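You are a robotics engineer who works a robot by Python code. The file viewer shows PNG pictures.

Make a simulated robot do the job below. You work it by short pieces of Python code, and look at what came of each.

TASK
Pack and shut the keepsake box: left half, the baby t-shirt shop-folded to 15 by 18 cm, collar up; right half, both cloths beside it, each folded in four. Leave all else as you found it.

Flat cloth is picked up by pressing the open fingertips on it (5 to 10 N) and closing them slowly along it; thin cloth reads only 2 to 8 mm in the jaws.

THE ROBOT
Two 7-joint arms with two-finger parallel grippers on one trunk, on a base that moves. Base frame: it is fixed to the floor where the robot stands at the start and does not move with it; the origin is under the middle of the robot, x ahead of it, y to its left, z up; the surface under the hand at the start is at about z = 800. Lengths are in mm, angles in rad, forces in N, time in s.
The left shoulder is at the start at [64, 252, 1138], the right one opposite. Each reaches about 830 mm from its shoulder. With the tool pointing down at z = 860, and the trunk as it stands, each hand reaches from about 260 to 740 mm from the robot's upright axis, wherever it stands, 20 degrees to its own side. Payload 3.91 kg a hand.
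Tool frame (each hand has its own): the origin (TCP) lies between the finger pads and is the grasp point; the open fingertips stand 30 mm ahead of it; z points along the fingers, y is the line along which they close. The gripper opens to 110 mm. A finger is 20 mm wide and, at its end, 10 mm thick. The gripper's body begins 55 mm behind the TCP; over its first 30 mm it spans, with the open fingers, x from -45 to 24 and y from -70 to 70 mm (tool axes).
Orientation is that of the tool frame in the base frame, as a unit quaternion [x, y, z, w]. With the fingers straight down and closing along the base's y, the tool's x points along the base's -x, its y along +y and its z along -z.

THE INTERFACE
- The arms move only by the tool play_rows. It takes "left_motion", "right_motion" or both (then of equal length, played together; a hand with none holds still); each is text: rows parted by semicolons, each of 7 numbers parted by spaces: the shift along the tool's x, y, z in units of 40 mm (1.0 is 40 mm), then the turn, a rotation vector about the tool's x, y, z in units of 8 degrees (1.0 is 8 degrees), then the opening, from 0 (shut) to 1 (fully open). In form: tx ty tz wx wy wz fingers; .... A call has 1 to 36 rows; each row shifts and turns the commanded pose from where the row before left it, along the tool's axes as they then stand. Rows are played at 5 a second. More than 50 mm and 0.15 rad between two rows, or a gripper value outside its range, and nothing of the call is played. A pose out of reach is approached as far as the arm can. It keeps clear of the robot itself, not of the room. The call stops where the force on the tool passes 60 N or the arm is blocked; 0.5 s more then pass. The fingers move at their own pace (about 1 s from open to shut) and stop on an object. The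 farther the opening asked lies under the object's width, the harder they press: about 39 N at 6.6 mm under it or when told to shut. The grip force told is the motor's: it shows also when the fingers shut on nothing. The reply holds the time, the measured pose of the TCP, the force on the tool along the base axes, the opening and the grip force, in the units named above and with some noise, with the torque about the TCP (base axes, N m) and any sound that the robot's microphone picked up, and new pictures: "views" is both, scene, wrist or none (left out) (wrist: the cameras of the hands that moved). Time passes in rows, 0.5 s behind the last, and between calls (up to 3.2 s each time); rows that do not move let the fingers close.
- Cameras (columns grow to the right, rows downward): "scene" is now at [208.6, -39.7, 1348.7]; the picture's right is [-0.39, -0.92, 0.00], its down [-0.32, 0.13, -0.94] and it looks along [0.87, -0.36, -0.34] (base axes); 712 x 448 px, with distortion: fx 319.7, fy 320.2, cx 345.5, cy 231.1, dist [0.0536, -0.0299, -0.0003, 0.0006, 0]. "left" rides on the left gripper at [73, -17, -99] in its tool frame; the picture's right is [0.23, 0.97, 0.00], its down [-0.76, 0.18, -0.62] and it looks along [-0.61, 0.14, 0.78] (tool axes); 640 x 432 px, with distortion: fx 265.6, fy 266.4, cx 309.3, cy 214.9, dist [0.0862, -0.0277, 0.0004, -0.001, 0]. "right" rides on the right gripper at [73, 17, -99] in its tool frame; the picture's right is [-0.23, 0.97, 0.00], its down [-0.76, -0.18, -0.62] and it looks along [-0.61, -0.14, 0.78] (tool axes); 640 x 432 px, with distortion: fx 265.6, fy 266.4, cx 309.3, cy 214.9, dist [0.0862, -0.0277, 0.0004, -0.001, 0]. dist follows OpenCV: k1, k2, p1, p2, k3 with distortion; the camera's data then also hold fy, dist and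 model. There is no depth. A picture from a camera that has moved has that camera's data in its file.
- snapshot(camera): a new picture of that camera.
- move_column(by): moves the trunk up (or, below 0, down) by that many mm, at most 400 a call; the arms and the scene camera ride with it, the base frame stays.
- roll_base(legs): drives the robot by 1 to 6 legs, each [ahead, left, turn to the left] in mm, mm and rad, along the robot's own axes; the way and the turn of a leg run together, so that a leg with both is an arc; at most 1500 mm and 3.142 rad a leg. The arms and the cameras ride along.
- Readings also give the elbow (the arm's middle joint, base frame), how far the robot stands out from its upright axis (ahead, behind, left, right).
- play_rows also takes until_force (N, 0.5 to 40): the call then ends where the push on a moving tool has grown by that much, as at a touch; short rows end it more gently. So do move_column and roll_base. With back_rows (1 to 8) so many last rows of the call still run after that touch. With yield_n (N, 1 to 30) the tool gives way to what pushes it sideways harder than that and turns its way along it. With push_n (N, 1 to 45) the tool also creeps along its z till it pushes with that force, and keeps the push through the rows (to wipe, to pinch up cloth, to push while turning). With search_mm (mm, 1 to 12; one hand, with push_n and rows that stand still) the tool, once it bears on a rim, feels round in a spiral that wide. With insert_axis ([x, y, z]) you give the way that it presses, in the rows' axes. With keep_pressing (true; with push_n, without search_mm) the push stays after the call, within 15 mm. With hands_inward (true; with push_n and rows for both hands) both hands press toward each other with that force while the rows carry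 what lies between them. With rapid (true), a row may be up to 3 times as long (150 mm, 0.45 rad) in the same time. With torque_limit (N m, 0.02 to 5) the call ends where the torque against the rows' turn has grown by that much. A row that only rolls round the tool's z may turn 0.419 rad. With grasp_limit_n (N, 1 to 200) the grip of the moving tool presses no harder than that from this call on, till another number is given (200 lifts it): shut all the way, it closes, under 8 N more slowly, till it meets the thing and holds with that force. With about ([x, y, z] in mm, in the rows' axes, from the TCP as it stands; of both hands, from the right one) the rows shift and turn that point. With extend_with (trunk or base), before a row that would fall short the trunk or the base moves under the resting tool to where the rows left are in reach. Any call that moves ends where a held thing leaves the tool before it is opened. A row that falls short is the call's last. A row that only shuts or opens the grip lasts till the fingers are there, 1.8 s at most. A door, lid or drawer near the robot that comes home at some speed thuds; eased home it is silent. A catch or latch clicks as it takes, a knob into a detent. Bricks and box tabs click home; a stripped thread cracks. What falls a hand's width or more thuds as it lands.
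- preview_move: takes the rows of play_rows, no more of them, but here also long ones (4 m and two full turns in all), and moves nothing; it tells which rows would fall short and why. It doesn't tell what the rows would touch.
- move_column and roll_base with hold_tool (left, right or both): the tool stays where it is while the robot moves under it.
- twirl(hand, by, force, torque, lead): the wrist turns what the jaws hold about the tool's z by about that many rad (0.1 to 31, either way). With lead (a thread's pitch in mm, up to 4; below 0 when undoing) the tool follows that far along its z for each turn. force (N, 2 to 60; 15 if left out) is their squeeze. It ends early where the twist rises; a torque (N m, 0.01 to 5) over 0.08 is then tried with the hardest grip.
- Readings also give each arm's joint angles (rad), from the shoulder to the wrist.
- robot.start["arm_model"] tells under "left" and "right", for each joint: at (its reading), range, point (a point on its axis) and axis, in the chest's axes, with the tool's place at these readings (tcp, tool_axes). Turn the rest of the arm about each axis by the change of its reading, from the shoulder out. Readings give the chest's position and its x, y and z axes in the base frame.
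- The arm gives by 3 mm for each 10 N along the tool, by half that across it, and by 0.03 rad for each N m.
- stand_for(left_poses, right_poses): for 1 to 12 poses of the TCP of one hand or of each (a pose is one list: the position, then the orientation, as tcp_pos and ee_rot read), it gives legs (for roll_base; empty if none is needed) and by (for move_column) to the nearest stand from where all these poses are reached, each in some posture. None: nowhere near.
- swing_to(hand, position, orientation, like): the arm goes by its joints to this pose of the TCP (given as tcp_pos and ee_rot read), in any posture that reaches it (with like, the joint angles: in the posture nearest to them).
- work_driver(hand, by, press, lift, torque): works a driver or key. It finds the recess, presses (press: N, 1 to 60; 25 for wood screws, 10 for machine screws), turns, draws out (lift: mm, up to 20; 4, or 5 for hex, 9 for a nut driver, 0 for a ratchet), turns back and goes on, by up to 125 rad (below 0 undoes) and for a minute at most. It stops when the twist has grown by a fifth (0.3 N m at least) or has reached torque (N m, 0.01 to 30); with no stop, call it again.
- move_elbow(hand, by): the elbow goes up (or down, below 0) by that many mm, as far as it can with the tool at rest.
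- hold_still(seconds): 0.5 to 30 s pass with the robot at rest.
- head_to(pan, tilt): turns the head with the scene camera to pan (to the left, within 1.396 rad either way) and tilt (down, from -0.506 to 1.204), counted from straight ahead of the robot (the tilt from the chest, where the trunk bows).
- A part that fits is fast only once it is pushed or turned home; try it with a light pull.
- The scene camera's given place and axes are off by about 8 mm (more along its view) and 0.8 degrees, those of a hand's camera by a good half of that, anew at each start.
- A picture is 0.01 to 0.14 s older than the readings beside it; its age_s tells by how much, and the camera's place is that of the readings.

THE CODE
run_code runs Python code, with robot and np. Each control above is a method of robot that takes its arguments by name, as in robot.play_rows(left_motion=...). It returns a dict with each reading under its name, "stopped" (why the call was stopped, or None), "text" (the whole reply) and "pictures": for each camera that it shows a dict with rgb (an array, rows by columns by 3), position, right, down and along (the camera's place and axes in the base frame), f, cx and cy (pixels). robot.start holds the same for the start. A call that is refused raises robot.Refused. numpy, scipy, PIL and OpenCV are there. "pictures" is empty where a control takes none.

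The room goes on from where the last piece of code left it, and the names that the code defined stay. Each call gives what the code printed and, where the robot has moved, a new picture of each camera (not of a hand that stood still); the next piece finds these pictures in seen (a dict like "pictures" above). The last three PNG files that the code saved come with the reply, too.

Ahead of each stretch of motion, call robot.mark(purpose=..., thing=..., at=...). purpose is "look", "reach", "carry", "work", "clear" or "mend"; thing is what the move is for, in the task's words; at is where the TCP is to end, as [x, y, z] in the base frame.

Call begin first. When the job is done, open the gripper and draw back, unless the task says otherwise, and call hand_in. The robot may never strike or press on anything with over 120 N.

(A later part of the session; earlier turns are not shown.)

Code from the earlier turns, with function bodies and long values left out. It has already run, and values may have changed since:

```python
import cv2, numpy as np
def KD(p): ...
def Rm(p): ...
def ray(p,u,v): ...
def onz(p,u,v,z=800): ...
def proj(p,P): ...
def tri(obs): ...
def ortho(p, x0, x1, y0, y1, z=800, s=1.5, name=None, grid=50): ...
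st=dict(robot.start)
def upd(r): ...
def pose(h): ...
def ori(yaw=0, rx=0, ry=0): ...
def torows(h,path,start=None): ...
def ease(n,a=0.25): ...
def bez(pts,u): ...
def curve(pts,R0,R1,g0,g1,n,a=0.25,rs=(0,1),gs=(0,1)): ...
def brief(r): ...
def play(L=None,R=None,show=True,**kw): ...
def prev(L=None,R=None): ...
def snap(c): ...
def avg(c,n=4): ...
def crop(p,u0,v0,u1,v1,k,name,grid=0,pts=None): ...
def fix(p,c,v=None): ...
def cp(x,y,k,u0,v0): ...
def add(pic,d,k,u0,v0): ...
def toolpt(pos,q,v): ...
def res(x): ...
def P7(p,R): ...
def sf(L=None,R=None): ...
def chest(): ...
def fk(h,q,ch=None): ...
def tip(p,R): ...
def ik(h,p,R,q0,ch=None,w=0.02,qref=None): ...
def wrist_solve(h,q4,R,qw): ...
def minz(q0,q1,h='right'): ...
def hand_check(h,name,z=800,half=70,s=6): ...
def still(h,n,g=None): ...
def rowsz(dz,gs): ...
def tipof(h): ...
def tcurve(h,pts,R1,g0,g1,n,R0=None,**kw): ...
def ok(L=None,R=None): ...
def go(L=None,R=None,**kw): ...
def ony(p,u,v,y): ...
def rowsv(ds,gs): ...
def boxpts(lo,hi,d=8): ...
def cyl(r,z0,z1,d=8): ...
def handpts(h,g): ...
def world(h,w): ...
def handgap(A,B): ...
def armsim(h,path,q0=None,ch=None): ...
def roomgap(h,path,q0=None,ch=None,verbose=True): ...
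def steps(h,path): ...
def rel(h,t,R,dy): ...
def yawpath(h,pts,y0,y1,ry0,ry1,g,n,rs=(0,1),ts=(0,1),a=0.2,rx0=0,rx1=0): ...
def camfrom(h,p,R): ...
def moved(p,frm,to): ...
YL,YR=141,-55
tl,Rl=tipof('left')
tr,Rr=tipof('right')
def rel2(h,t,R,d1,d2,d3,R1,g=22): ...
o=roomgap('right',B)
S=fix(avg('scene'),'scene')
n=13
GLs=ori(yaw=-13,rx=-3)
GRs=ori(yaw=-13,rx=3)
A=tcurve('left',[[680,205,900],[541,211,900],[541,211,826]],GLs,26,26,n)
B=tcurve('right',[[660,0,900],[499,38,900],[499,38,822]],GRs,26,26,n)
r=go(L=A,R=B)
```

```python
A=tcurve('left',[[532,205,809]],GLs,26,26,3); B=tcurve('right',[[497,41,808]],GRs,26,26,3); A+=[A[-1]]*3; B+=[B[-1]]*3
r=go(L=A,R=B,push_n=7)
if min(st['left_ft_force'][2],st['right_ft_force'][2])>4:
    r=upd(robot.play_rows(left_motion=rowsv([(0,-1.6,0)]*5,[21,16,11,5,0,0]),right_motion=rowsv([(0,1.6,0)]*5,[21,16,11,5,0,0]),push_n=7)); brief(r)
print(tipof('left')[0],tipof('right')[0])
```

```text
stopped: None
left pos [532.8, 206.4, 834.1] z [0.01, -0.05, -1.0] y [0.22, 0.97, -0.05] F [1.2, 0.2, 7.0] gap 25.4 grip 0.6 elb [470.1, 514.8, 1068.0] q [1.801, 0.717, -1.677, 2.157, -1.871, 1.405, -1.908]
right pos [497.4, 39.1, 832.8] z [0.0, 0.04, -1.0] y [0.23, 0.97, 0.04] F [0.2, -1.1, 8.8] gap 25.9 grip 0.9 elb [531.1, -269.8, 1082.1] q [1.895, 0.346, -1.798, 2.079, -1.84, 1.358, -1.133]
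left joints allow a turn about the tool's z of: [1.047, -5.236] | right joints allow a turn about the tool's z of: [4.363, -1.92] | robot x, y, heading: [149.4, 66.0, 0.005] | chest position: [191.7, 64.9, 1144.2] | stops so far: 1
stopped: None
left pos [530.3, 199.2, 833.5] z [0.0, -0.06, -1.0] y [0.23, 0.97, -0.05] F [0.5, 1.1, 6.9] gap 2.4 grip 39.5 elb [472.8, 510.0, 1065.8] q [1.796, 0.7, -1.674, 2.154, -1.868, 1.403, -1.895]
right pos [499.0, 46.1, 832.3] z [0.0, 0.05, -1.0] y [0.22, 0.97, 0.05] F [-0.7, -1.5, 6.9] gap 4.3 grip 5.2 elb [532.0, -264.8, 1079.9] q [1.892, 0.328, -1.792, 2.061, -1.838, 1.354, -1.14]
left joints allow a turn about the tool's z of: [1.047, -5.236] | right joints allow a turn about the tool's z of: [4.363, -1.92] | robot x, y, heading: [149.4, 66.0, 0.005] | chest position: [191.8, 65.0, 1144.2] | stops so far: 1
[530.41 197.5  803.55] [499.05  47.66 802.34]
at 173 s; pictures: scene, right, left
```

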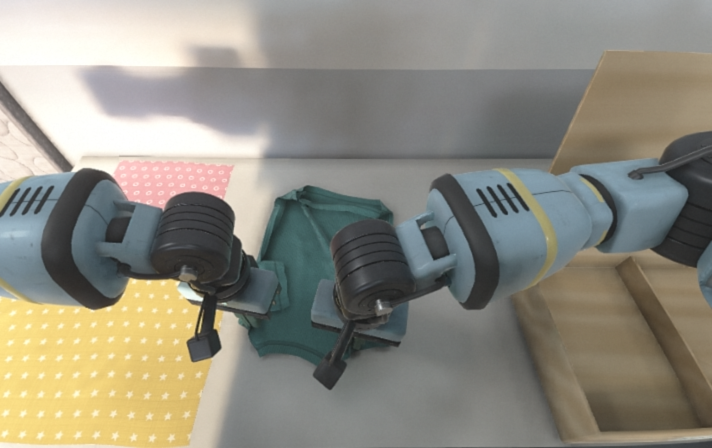

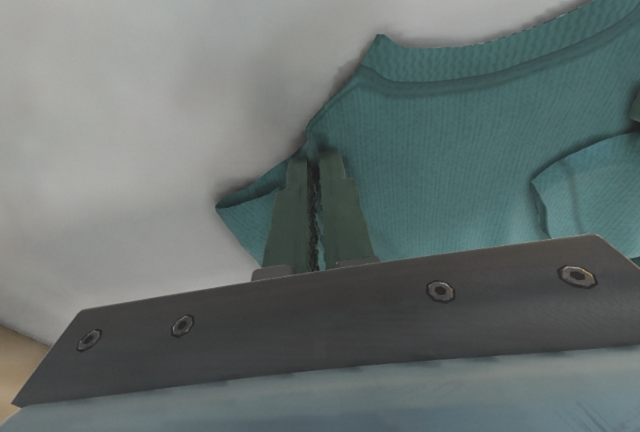

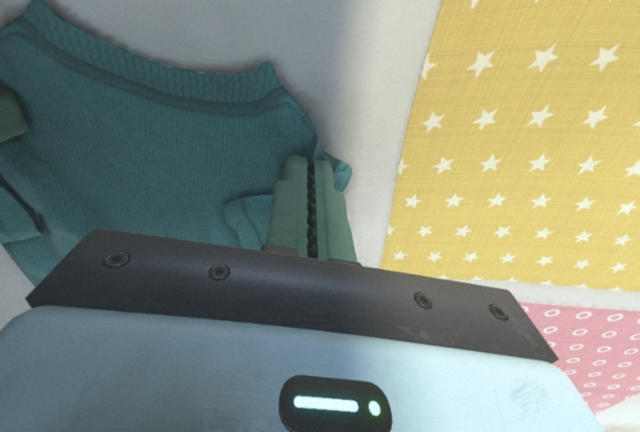

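```python
n=18
A=still('left',2,0)+tcurve('left',[[550,190,900],[760,141,1000],[775,141,1160]],ori(rx=-3,ry=-20),0,0,n)
B=still('right',2,0)+tcurve('right',[[525,40,900],[760,-11,1000],[775,-11,1160]],ori(rx=3,ry=-20),0,0,n)
print(handgap(A,B),[round(float(np.linalg.norm(a[0]+a[1].apply([0,0,30])-b[0]-b[1].apply([0,0,30])))) for a,b in zip(A,B)],steps('left',A)); o=roomgap('right',B)
robot.mark(purpose='mend',thing='baby t-shirt, hang it by the shoulders',at=A[-1][0].round().tolist())
if o[:,2].min()>15: r=go(L=A,R=B)
S=fix(avg('scene'),'scene'); crop(S,200,0,520,300,4,'b.png')
```

```text
[22. 22. 22. 22. 22. 21. 21. 21. 21. 21. 21. 21. 21. 21. 21. 21. 21. 21. 21. 21.] [153, 153, 153, 153, 153, 152, 152, 152, 152, 151, 151, 151, 151, 151, 151, 152, 152, 152, 152, 152] (np.float64(29.8), 0.027)
right hand-lid 140 hand-box 183 arm-lid 91 arm-box 145 lowest 802 ikerr 0.0 q end [ 2.43  0.27 -1.48  1.18 -1.54  1.64 -2.22] elbow [ 514. -246. 1263.]
stopped: None
left pos [765.7, 142.0, 1184.7] z [0.34, -0.05, -0.94] y [0.02, 1.0, -0.05] F [-0.6, -1.1, -1.4] gap 2.4 grip 38.5 elb [520.2, 372.1, 1246.0] q [2.356, 0.248, -1.368, 1.169, -1.639, 1.698, -2.232]
right pos [764.2, -11.9, 1185.9] z [0.34, 0.05, -0.94] y [-0.01, 1.0, 0.05] F [0.0, 0.4, -0.3] gap 4.1 grip 5.1 elb [515.1, -248.2, 1263.1] q [2.423, 0.278, -1.484, 1.194, -1.543, 1.634, -2.21]
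left joints allow a turn about the tool's z of: [0.698, -5.236] | right joints allow a turn about the tool's z of: [5.236, -0.698] | robot x, y, heading: [149.4, 66.0, 0.005] | chest position: [192.2, 65.2, 1146.2] | stops so far: 1
at 179 s; pictures: scene, right, left, b.png
```

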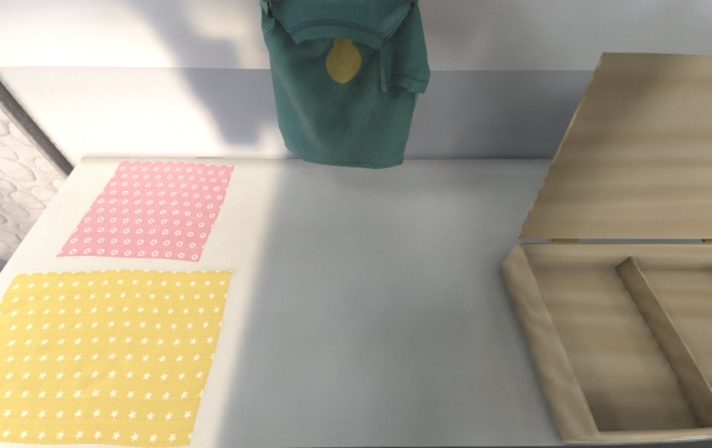

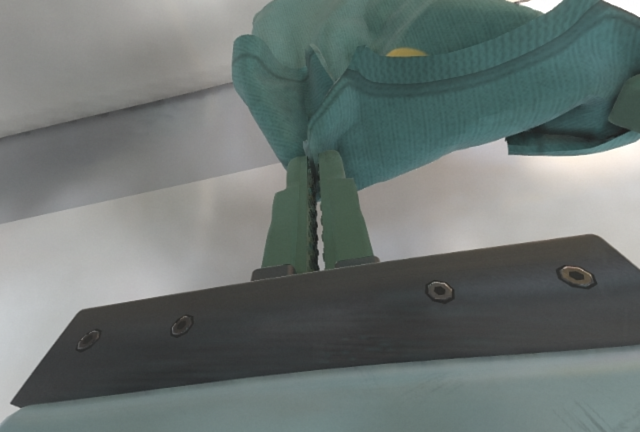

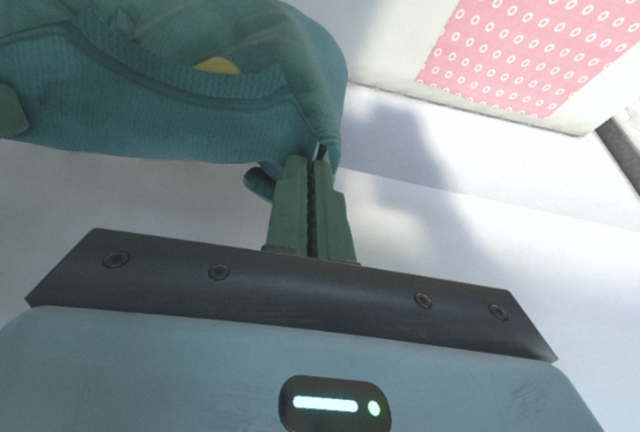

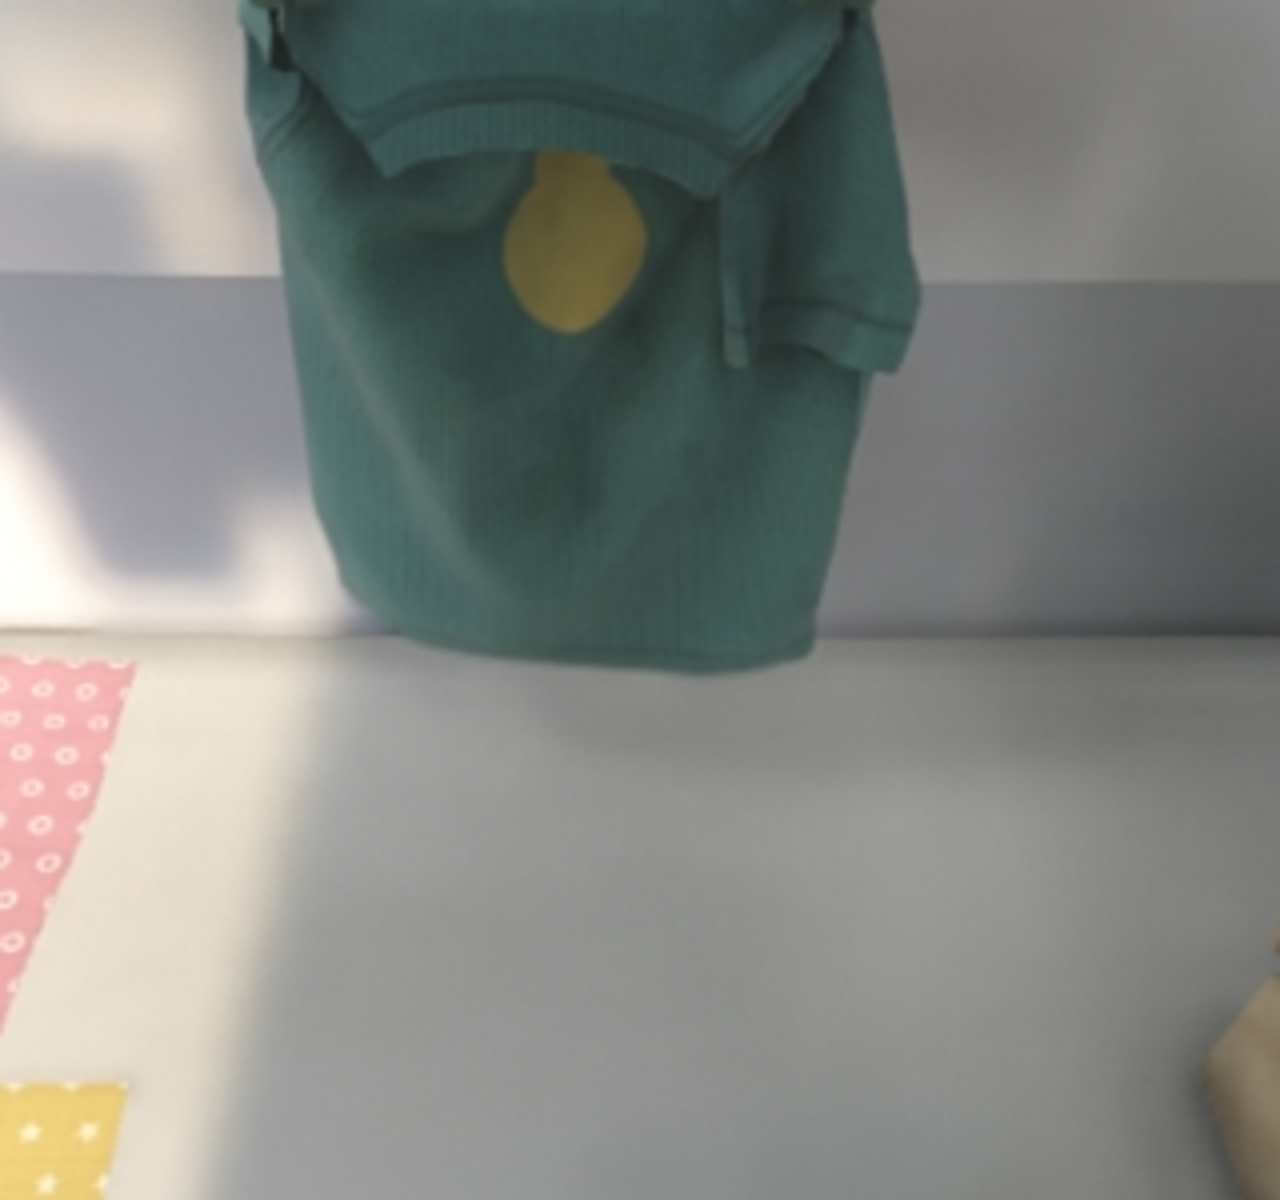

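```python
n=7
A=tcurve('left',[[762,141,1125]],ori(rx=-3,ry=-8),0,0,n)
B=tcurve('right',[[762,-11,1125]],ori(yaw=36,rx=-6,ry=-8),0,0,n)
print(handgap(A,B),steps('right',B)); o=roomgap('right',B)
r=go(L=A,R=B)
S=fix(avg('scene'),'scene'); crop(S,200,0,520,300,4,'b.png')
```

```text
[18. 12.  8.  5.  3.  3.  4.] (np.float64(5.8), 0.121)
right hand-lid 165 hand-box 343 arm-lid 153 arm-box 322 lowest 1123 ikerr 0.0 q end [ 2.4   0.13 -1.54  0.98 -1.49  1.82 -2.92] elbow [ 524. -199. 1255.]
stopped: None
left pos [758.4, 142.0, 1154.7] z [0.13, -0.05, -0.99] y [0.01, 1.0, -0.05] F [-0.3, -0.8, -0.8] gap 2.4 grip 38.8 elb [527.0, 353.8, 1233.0] q [2.311, 0.192, -1.365, 1.028, -1.536, 1.798, -2.288]
right pos [758.2, -8.5, 1153.8] z [0.14, -0.1, -0.98] y [-0.57, 0.8, -0.17] F [-0.2, 0.2, 0.2] gap 4.1 grip 4.7 elb [524.1, -199.9, 1254.1] q [2.393, 0.134, -1.534, 0.981, -1.499, 1.822, -2.92]
left joints allow a turn about the tool's z of: [0.698, -5.236] | right joints allow a turn about the tool's z of: [5.934, 0.0] | robot x, y, heading: [149.4, 66.0, 0.005] | chest position: [192.3, 65.1, 1146.2] | stops so far: 1
at 181 s; pictures: scene, right, left, b.png
```

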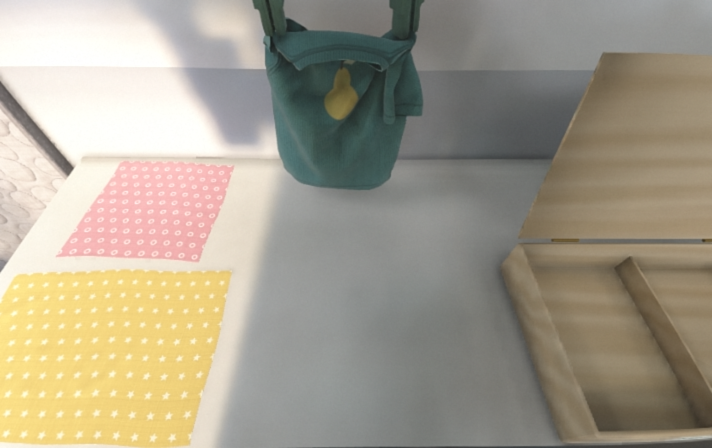

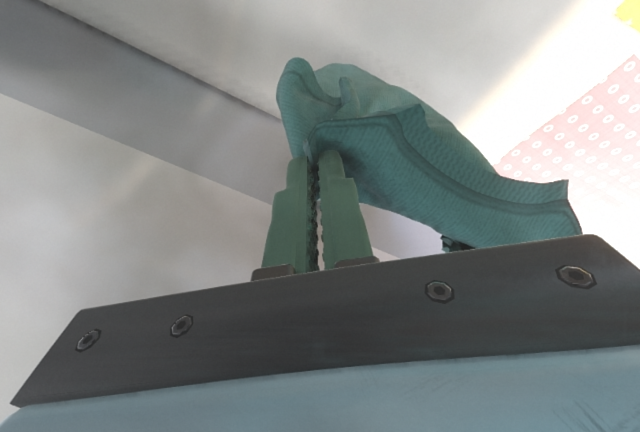

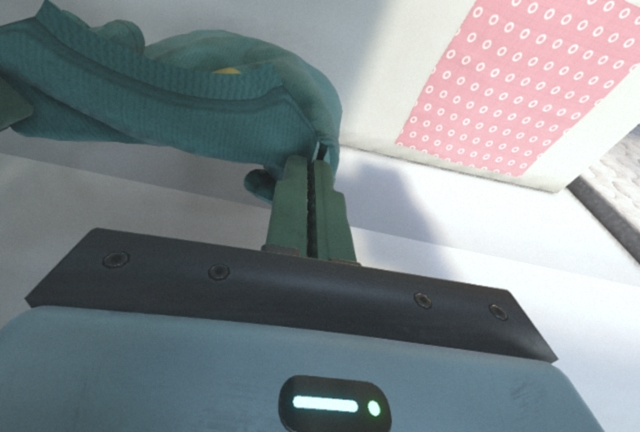

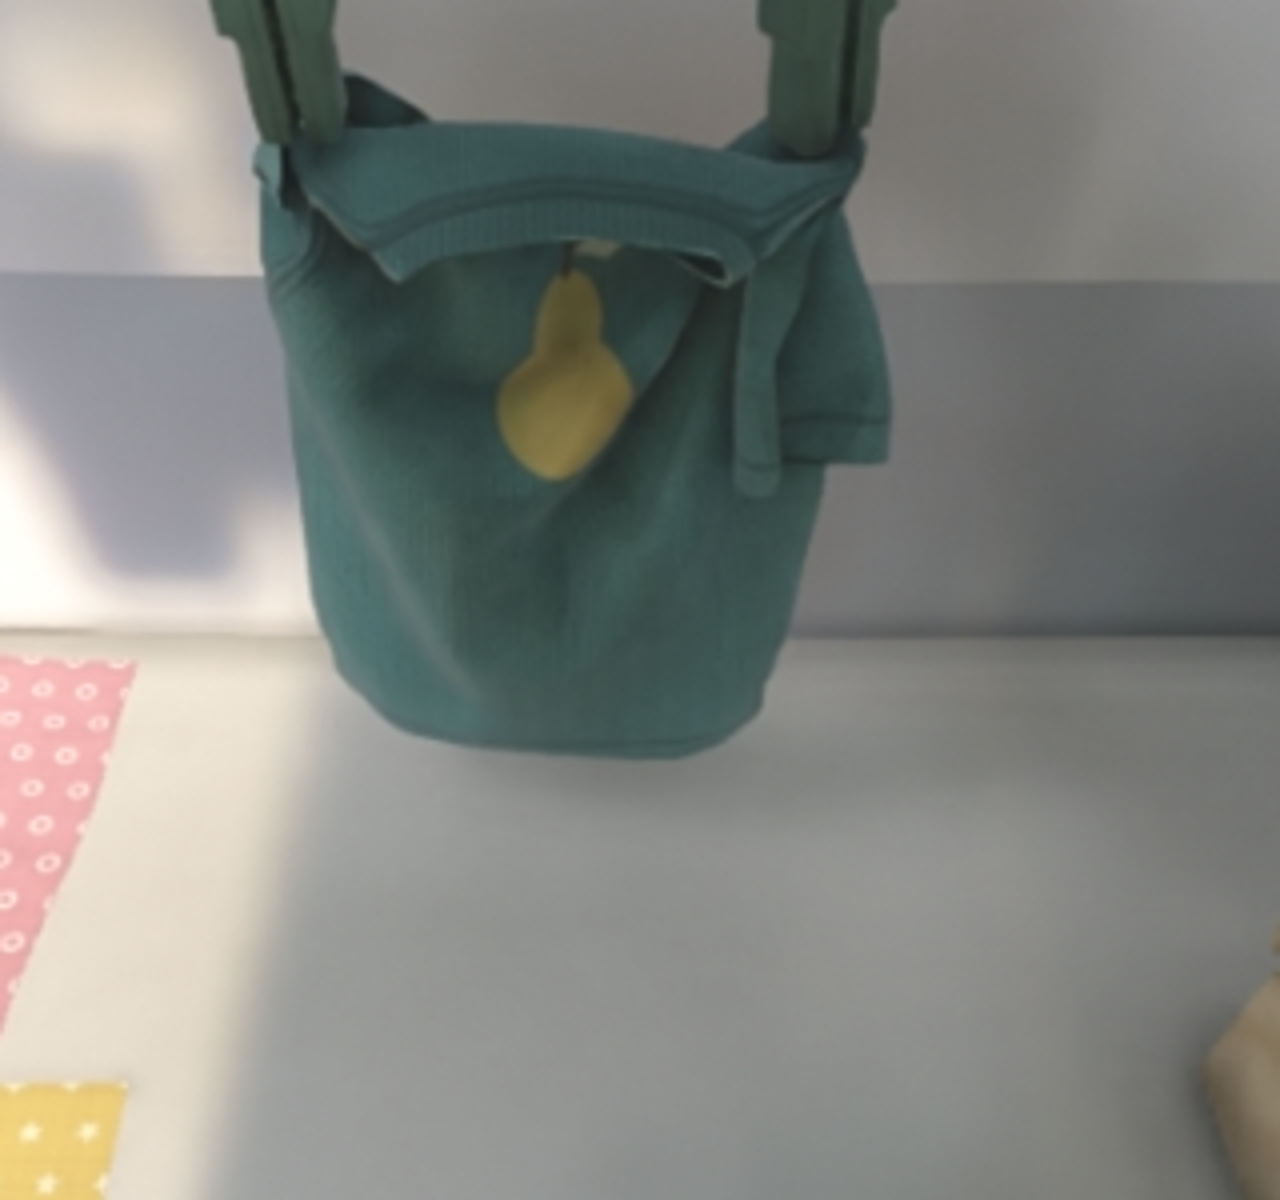

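```python
n=14
A=tcurve('left',[[730,135,1085],[600,125,1020],[465,120,895]],ori(rx=-4,ry=10),0,0,n)
B=tcurve('right',[[730,-17,1085],[600,-28,1020],[465,-33,895]],ori(rx=4,ry=10),0,0,n,rs=(0,.6))
print(handgap(A,B),steps('right',B)); o=roomgap('right',B)
robot.mark(purpose='mend',thing='baby t-shirt, lay it flat front down',at=[420,140,840])
if o[:,2].min()>15: r=go(L=A,R=B)
S=fix(avg('scene'),'scene'); ortho(S,380,860,-230,300,z=803,s=2.2,name='o1.png');
```

```text
[ 3.  4.  3.  2.  5. 10. 17. 24. 25. 25. 25. 25. 25. 25.] (np.float64(33.0), 0.105)
right hand-lid 121 hand-box 144 arm-lid 91 arm-box 188 lowest 893 ikerr 0.0 q end [ 2.03  0.63 -1.65  2.28 -1.46  1.43 -1.5 ] elbow [ 499. -356. 1132.]
stopped: None
left pos [471.3, 122.1, 923.2] z [-0.17, -0.07, -0.98] y [-0.02, 1.0, -0.07] F [-0.2, 0.1, -0.2] gap 2.4 grip 39.4 elb [514.9, 442.9, 1093.0] q [1.887, 0.471, -1.515, 2.187, -1.525, 1.545, -1.424]
right pos [470.7, -35.6, 924.9] z [-0.18, 0.06, -0.98] y [0.01, 1.0, 0.06] F [0.3, -0.1, -0.1] gap 3.8 grip 4.1 elb [500.2, -354.9, 1141.9] q [2.063, 0.621, -1.691, 2.271, -1.447, 1.4, -1.504]
left joints allow a turn about the tool's z of: [1.571, -4.363] | right joints allow a turn about the tool's z of: [4.538, -1.396] | robot x, y, heading: [149.4, 66.0, 0.005] | chest position: [192.0, 65.0, 1146.8] | stops so far: 1
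at 185 s; pictures: scene, right, left, o1.png
```

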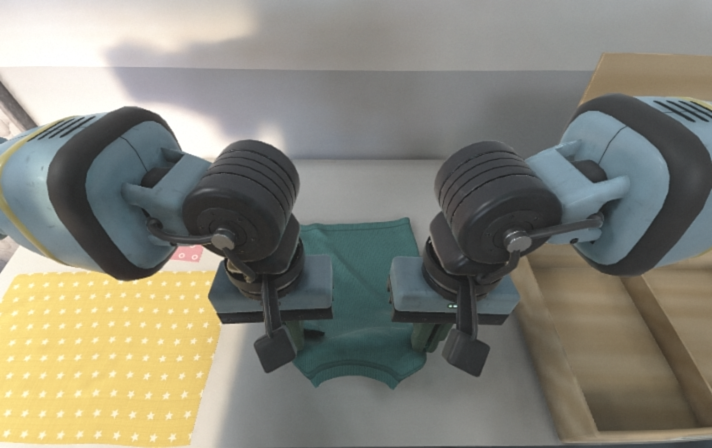

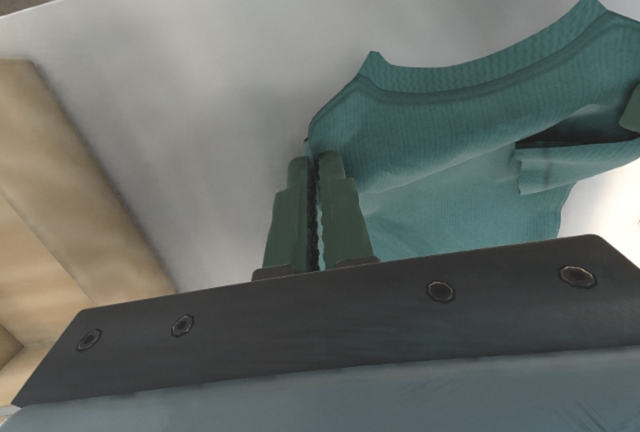

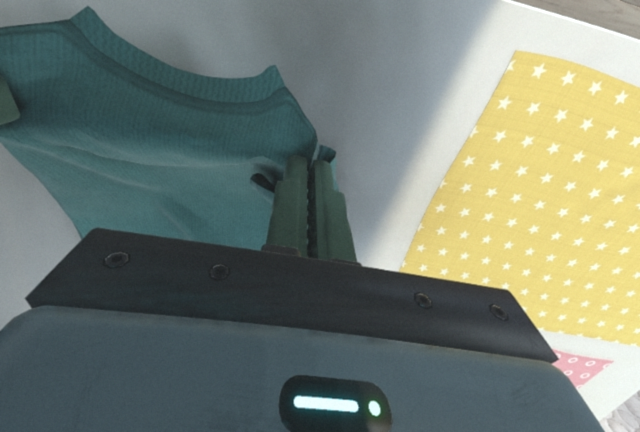

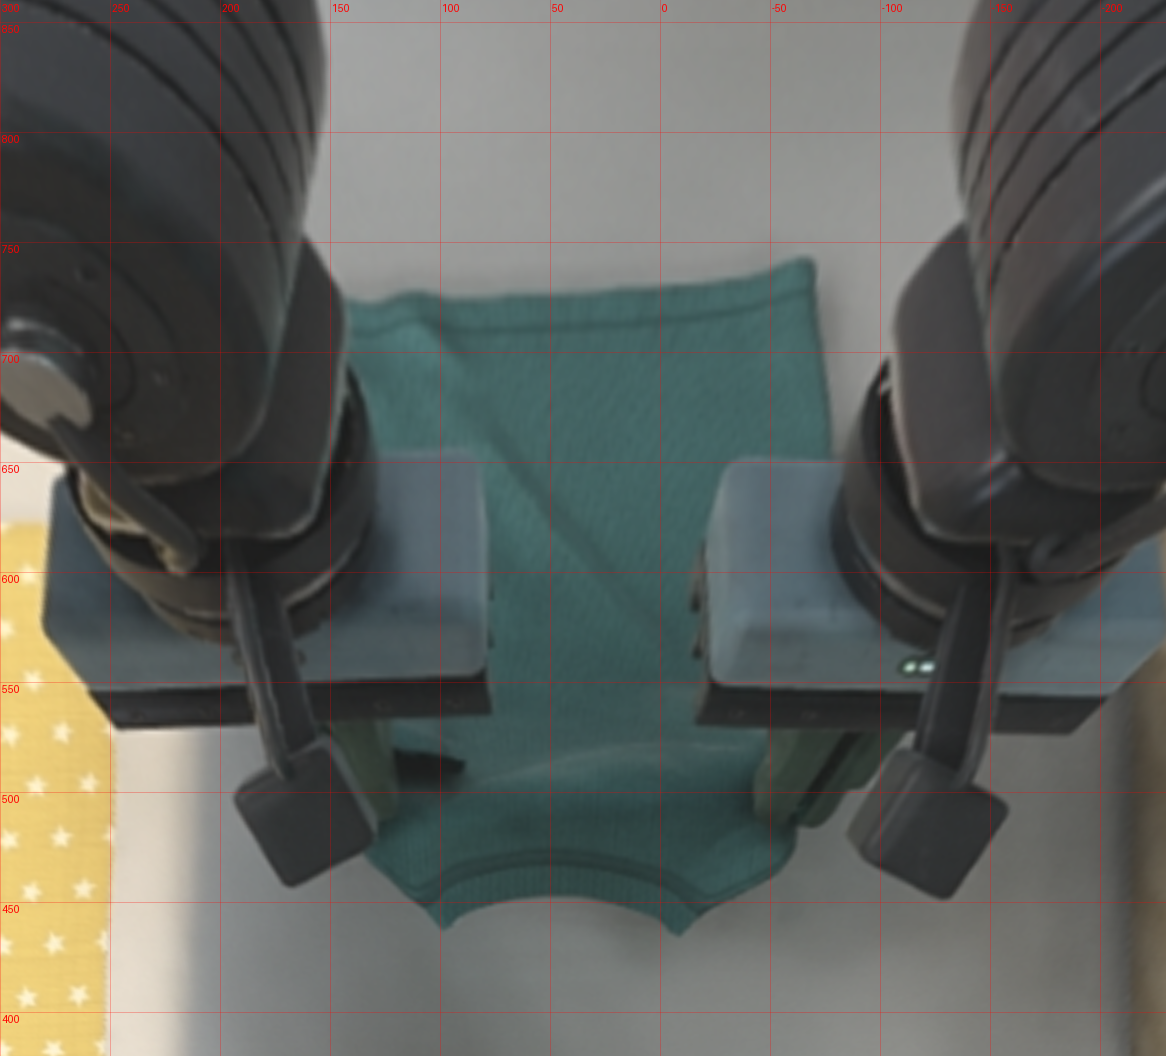

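```python
n=7
A=tcurve('left',[[455,150,860],[436,178,835]],ori(rx=-4,ry=14),0,0,n)
B=tcurve('right',[[455,-3,860],[436,25,835]],ori(rx=4,ry=14),0,0,n)
r=go(L=A,R=B)
pR=fix(avg('right',2),'right'); crop(pR,100,0,500,280,3,'a.png')
```

```text
stopped: None
left pos [443.4, 180.1, 863.7] z [-0.24, -0.07, -0.97] y [-0.01, 1.0, -0.07] F [0.2, 0.1, 0.4] gap 2.4 grip 38.9 elb [478.1, 502.0, 1063.0] q [1.78, 0.67, -1.62, 2.297, -1.627, 1.466, -1.522]
right pos [443.0, 24.0, 864.7] z [-0.24, 0.07, -0.97] y [0.02, 1.0, 0.07] F [0.1, 0.0, -0.1] gap 3.8 grip 4.3 elb [526.0, -292.0, 1099.1] q [1.941, 0.414, -1.772, 2.178, -1.56, 1.306, -1.382]
left joints allow a turn about the tool's z of: [1.396, -4.538] | right joints allow a turn about the tool's z of: [4.363, -1.571] | robot x, y, heading: [149.4, 66.0, 0.005] | chest position: [192.3, 65.0, 1145.2] | stops so far: 1
at 187 s; pictures: scene, right, left, a.png
```

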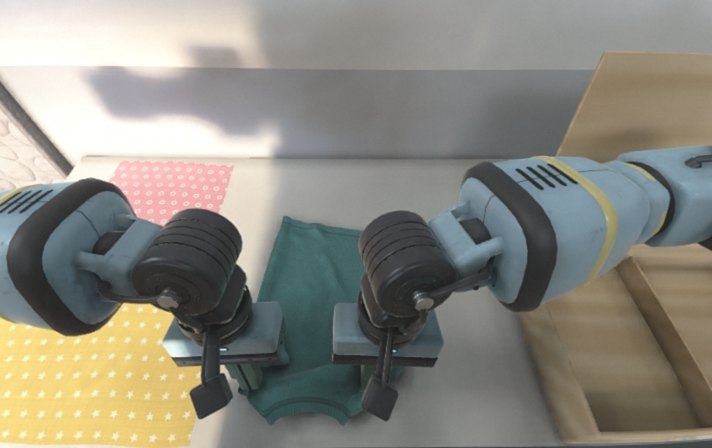

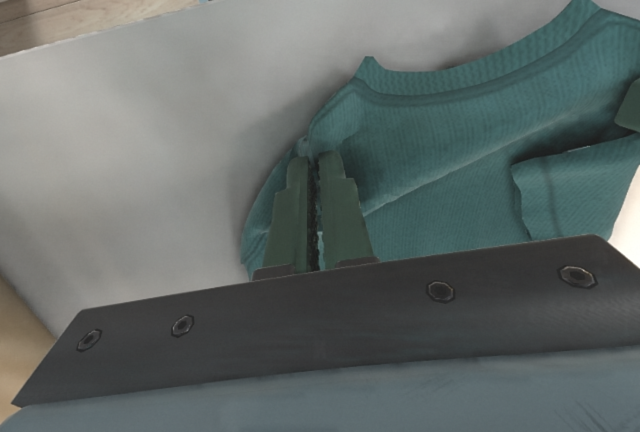

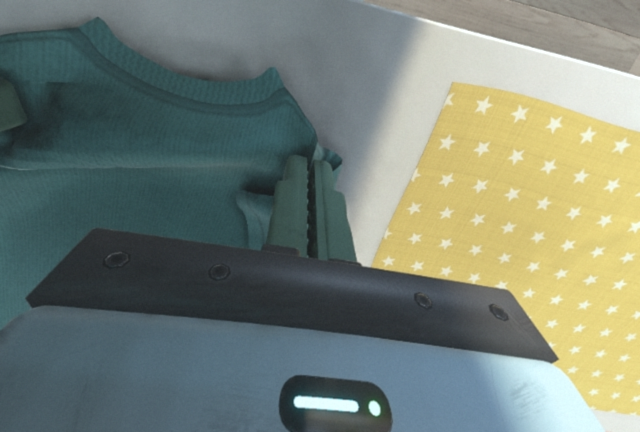

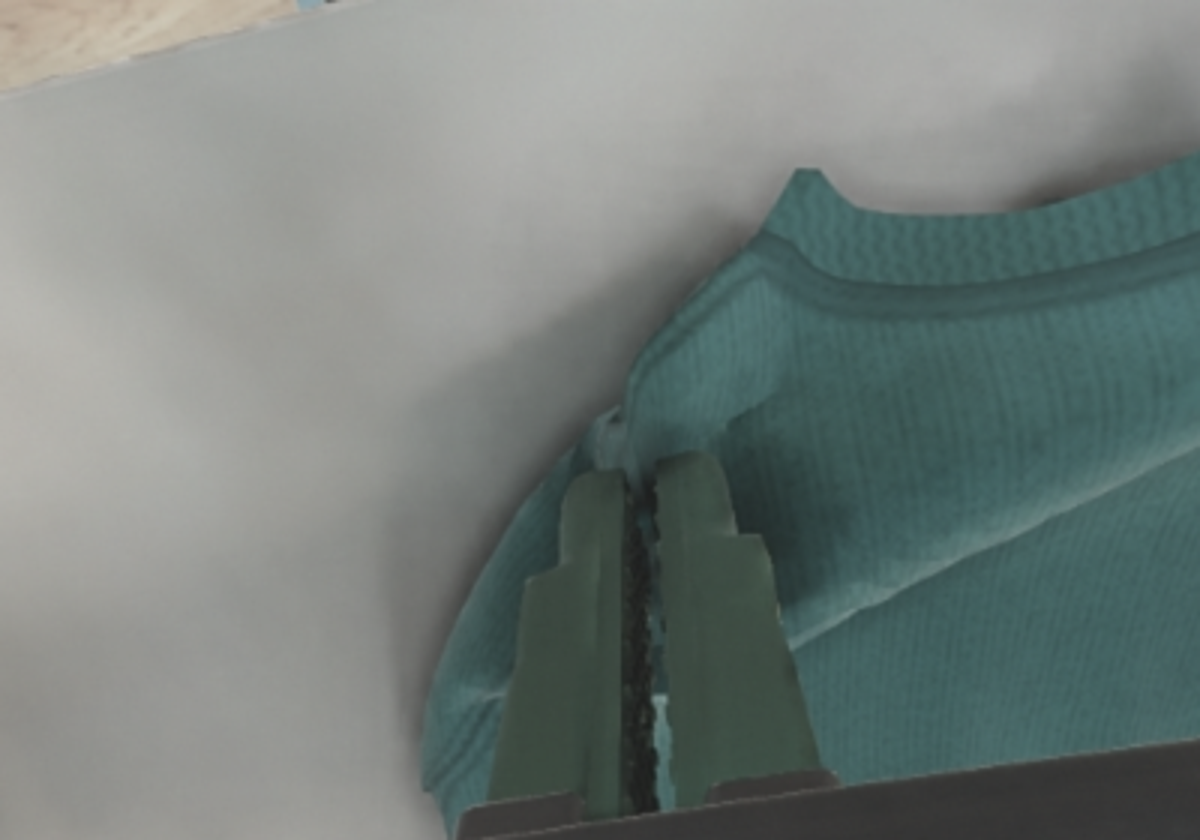

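```python
n=4
A=tcurve('left',[[426,165,820],[424,152,813]],ori(rx=-4,ry=8),0,0,n)
B=tcurve('right',[[426,12,820],[424,-1,813]],ori(rx=4,ry=8),0,0,n)
ta=np.array([424,152,813.]); tb=np.array([424,-1,813.]); Ra=A[-1][1]; Rb=B[-1][1]
A+=[(tip(ta+[0,3,0],Ra),Ra,12),(tip(ta+[0,7,2],Ra),Ra,22)]+tcurve('left',[ta+[0,7,2],ta+[0,14,60],[450,260,920]],ori(),22,26,8,R0=Ra)
B+=[(tip(tb+[0,-3,0],Rb),Rb,14),(tip(tb+[0,-7,2],Rb),Rb,24)]+tcurve('right',[tb+[0,-7,2],tb+[0,-14,60],[450,-110,910]],ori(),24,28,8,R0=Rb)
robot.mark(purpose='clear',thing='baby t-shirt, shoulders',at=[450,-110,940])
r=go(L=A,R=B)
S=fix(avg('scene',6),'scene'); ortho(S,360,800,-160,290,z=803,s=2.6,name='o1.png');
pR=fix(avg('right',2),'right'); pL=fix(avg('left',2),'left'); crop(pR,340,0,640,260,4,'a.png',20)
```

```text
PREVIEW: left hand would fall short: row 13 (row 13: joint 4 at its end (1 is at the shoulder); short by 19.0 mm and 0.017 rad; the last pose is in reach with the trunk moved by 50.0 mm; with extend_with the robot looks for a place from which the rows are in reach)
right hand would fall short: row 14 (row 14: joint 4 at its end (1 is at the shoulder); short by 10.0 mm and 0.017 rad; the last pose is in reach with the trunk moved by 50.0 mm; with extend_with the robot looks for a place from which the rows are in reach)
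Traceback (most recent call last):
  File "code80", line 9, in <module>
    r=go(L=A,R=B)
  File "code29", line 10, in go
    if not ok(L,R): raise SystemExit('not played')
                    ^^^^^^^^^^^^^^^^^^^^^^^^^^^^^^
SystemExit: not played
at 187 s; pictures: scene
```

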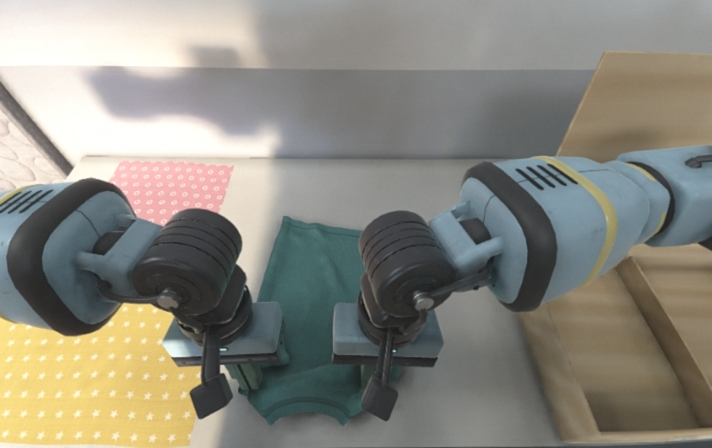

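```python
print(tipof('left'),tipof('right'))
from PIL import Image
p=fix(avg('scene',3),'scene')
Image.fromarray(p['rgb'].astype(np.uint8)).resize((1424,896),Image.LANCZOS).save('s.png')
```

```text
(array([436.32, 178.  , 834.62]), Rotation.from_matrix(array([[-0.97, -0.01, -0.24],
                            [ 0.  ,  1.  , -0.07],
                            [ 0.24, -0.07, -0.97]]))) (array([435.93,  26.25, 835.63]), Rotation.from_matrix(array([[-0.97,  0.02, -0.24],
                            [ 0.  ,  1.  ,  0.07],
                            [ 0.24,  0.07, -0.97]])))
at 187 s; pictures: s.png
```

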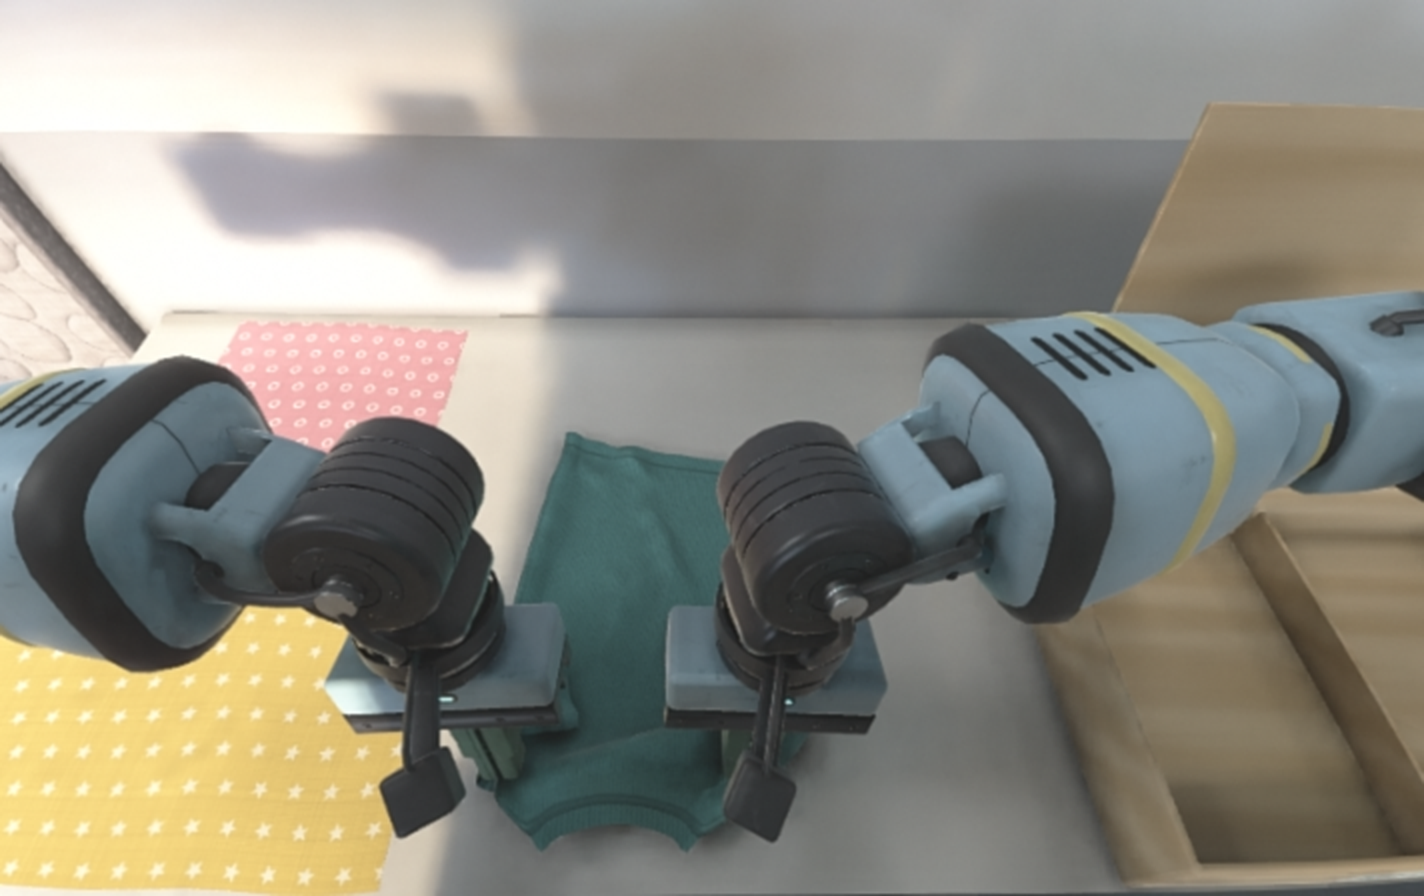

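```python
pL=fix(avg('left',3),'left'); pR=fix(avg('right',3),'right')
Image.fromarray(pL['rgb']).resize((1280,864),Image.LANCZOS).save('l.png')
Image.fromarray(pR['rgb']).resize((1280,864),Image.LANCZOS).save('r.png')
print(st['left_joint angles'],st['right_joint angles'])
```

```text
[1.78, 0.67, -1.62, 2.297, -1.627, 1.466, -1.522] [1.941, 0.414, -1.772, 2.178, -1.56, 1.306, -1.382]
at 187 s; pictures: l.png, r.png
```

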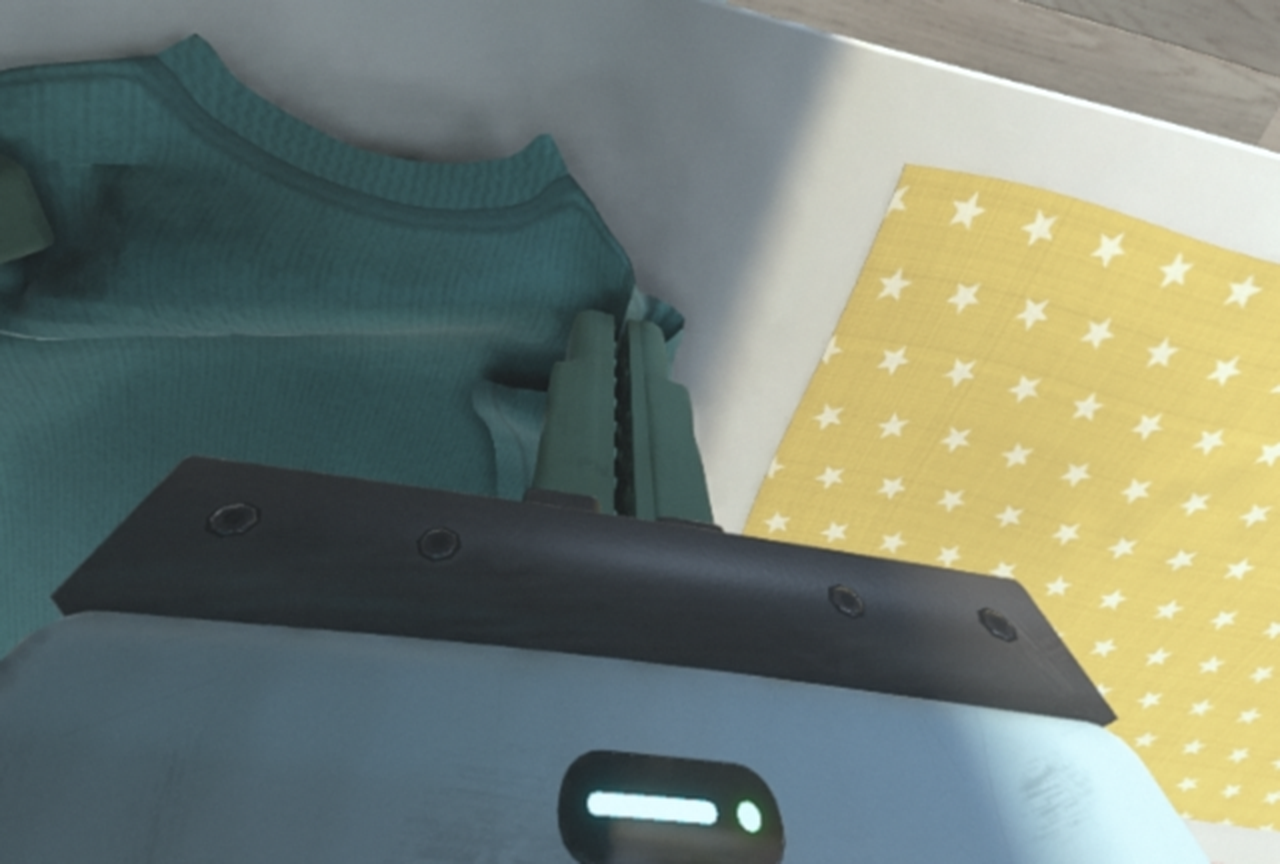

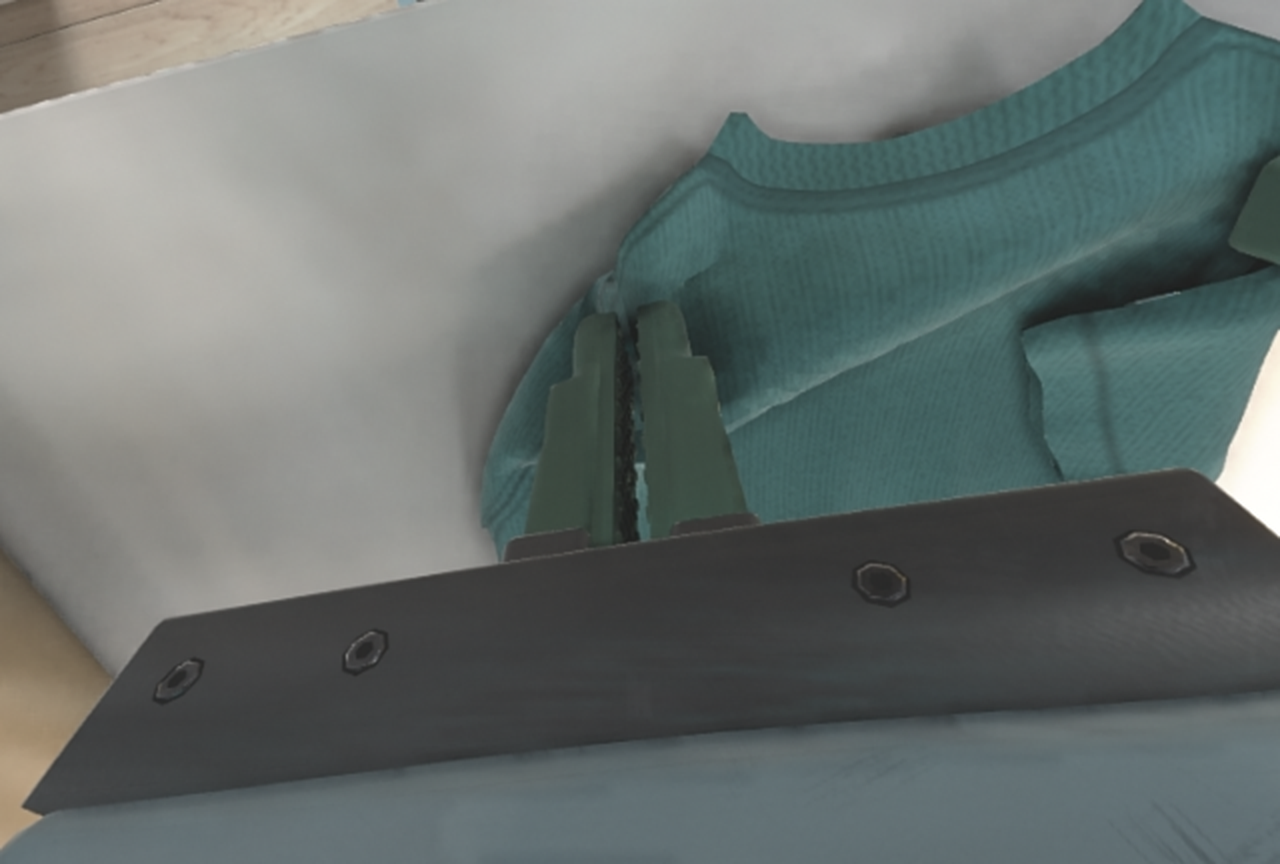

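```python
tl,Rl=tipof('left'); tr,Rr=tipof('right')
A1=tcurve('left',[(430,165,828),(424,153,813)],Rl,0,0,5)
B1=tcurve('right',[(430,12,828),(424,0,813)],Rr,0,0,5)
A2=[(A1[-1][0],Rl,g) for g in (10,18,20)]; B2=[(B1[-1][0],Rr,g) for g in (10,18,20)]
A3=tcurve('left',[(424,153,813),(424,160,880),(470,230,900),(500,290,900)],ori(0,0,0),20,26,9,R0=Rl)
B3=tcurve('right',[(424,0,813),(424,-7,880),(470,-70,900),(500,-125,900)],ori(0,0,0),20,26,9,R0=Rr)
A=A1+A2+A3; B=B1+B2+B3
print(steps('left',A),steps('right',B),handgap(A,B)); roomgap('left',A); roomgap('right',B)
if ok(A,B):
    robot.mark(purpose='mend',thing='baby t-shirt',at=A[4][0].tolist())
    r=play(A[:8],B[:8],show=False)
    robot.mark(purpose='clear',thing='baby t-shirt',at=A[-1][0].tolist())
    r=play(A[8:],B[8:])
    p=fix(avg('scene',3),'scene'); ortho(p,330,800,-200,320,z=803,s=2,name='o.png')
```

```text
(np.float64(26.4), 0.034) (np.float64(25.2), 0.034) [ 25.  25.  25.  26.  26.  26.  26.  26.  28.  39.  65. 100. 139. 180. 223. 256. 275.]
left hand-lid 342 hand-box 307 arm-lid 382 arm-box 366 lowest 809 ikerr 0.0 q end [ 1.95  1.01 -1.53  2.39 -1.63  1.58 -1.78] elbow [ 408.  585. 1119.]
right hand-lid 119 hand-box 75 arm-lid 101 arm-box 131 lowest 809 ikerr 0.0 q end [ 2.15  0.89 -1.76  2.38 -1.59  1.45 -1.66] elbow [ 444. -426. 1157.]
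stopped: None
left pos [499.3, 291.2, 929.4] z [-0.0, -0.01, -1.0] y [-0.0, 1.0, -0.01] F [-0.1, -0.3, -0.2] gap 24.3 grip 0.1 elb [406.1, 585.9, 1116.1] q [1.915, 1.019, -1.508, 2.384, -1.641, 1.585, -1.782]
right pos [500.2, -125.1, 929.5] z [0.0, -0.0, -1.0] y [-0.0, 1.0, -0.0] F [-0.2, 0.2, 0.0] gap 26.7 grip 0.0 elb [442.9, -426.1, 1155.0] q [2.129, 0.892, -1.747, 2.374, -1.604, 1.457, -1.66]
left joints allow a turn about the tool's z of: [1.222, -4.712] | right joints allow a turn about the tool's z of: [4.538, -1.222] | robot x, y, heading: [149.4, 66.0, 0.005] | chest position: [191.8, 65.2, 1147.4] | stops so far: 1
at 192 s; pictures: scene, right, left, o.png
```

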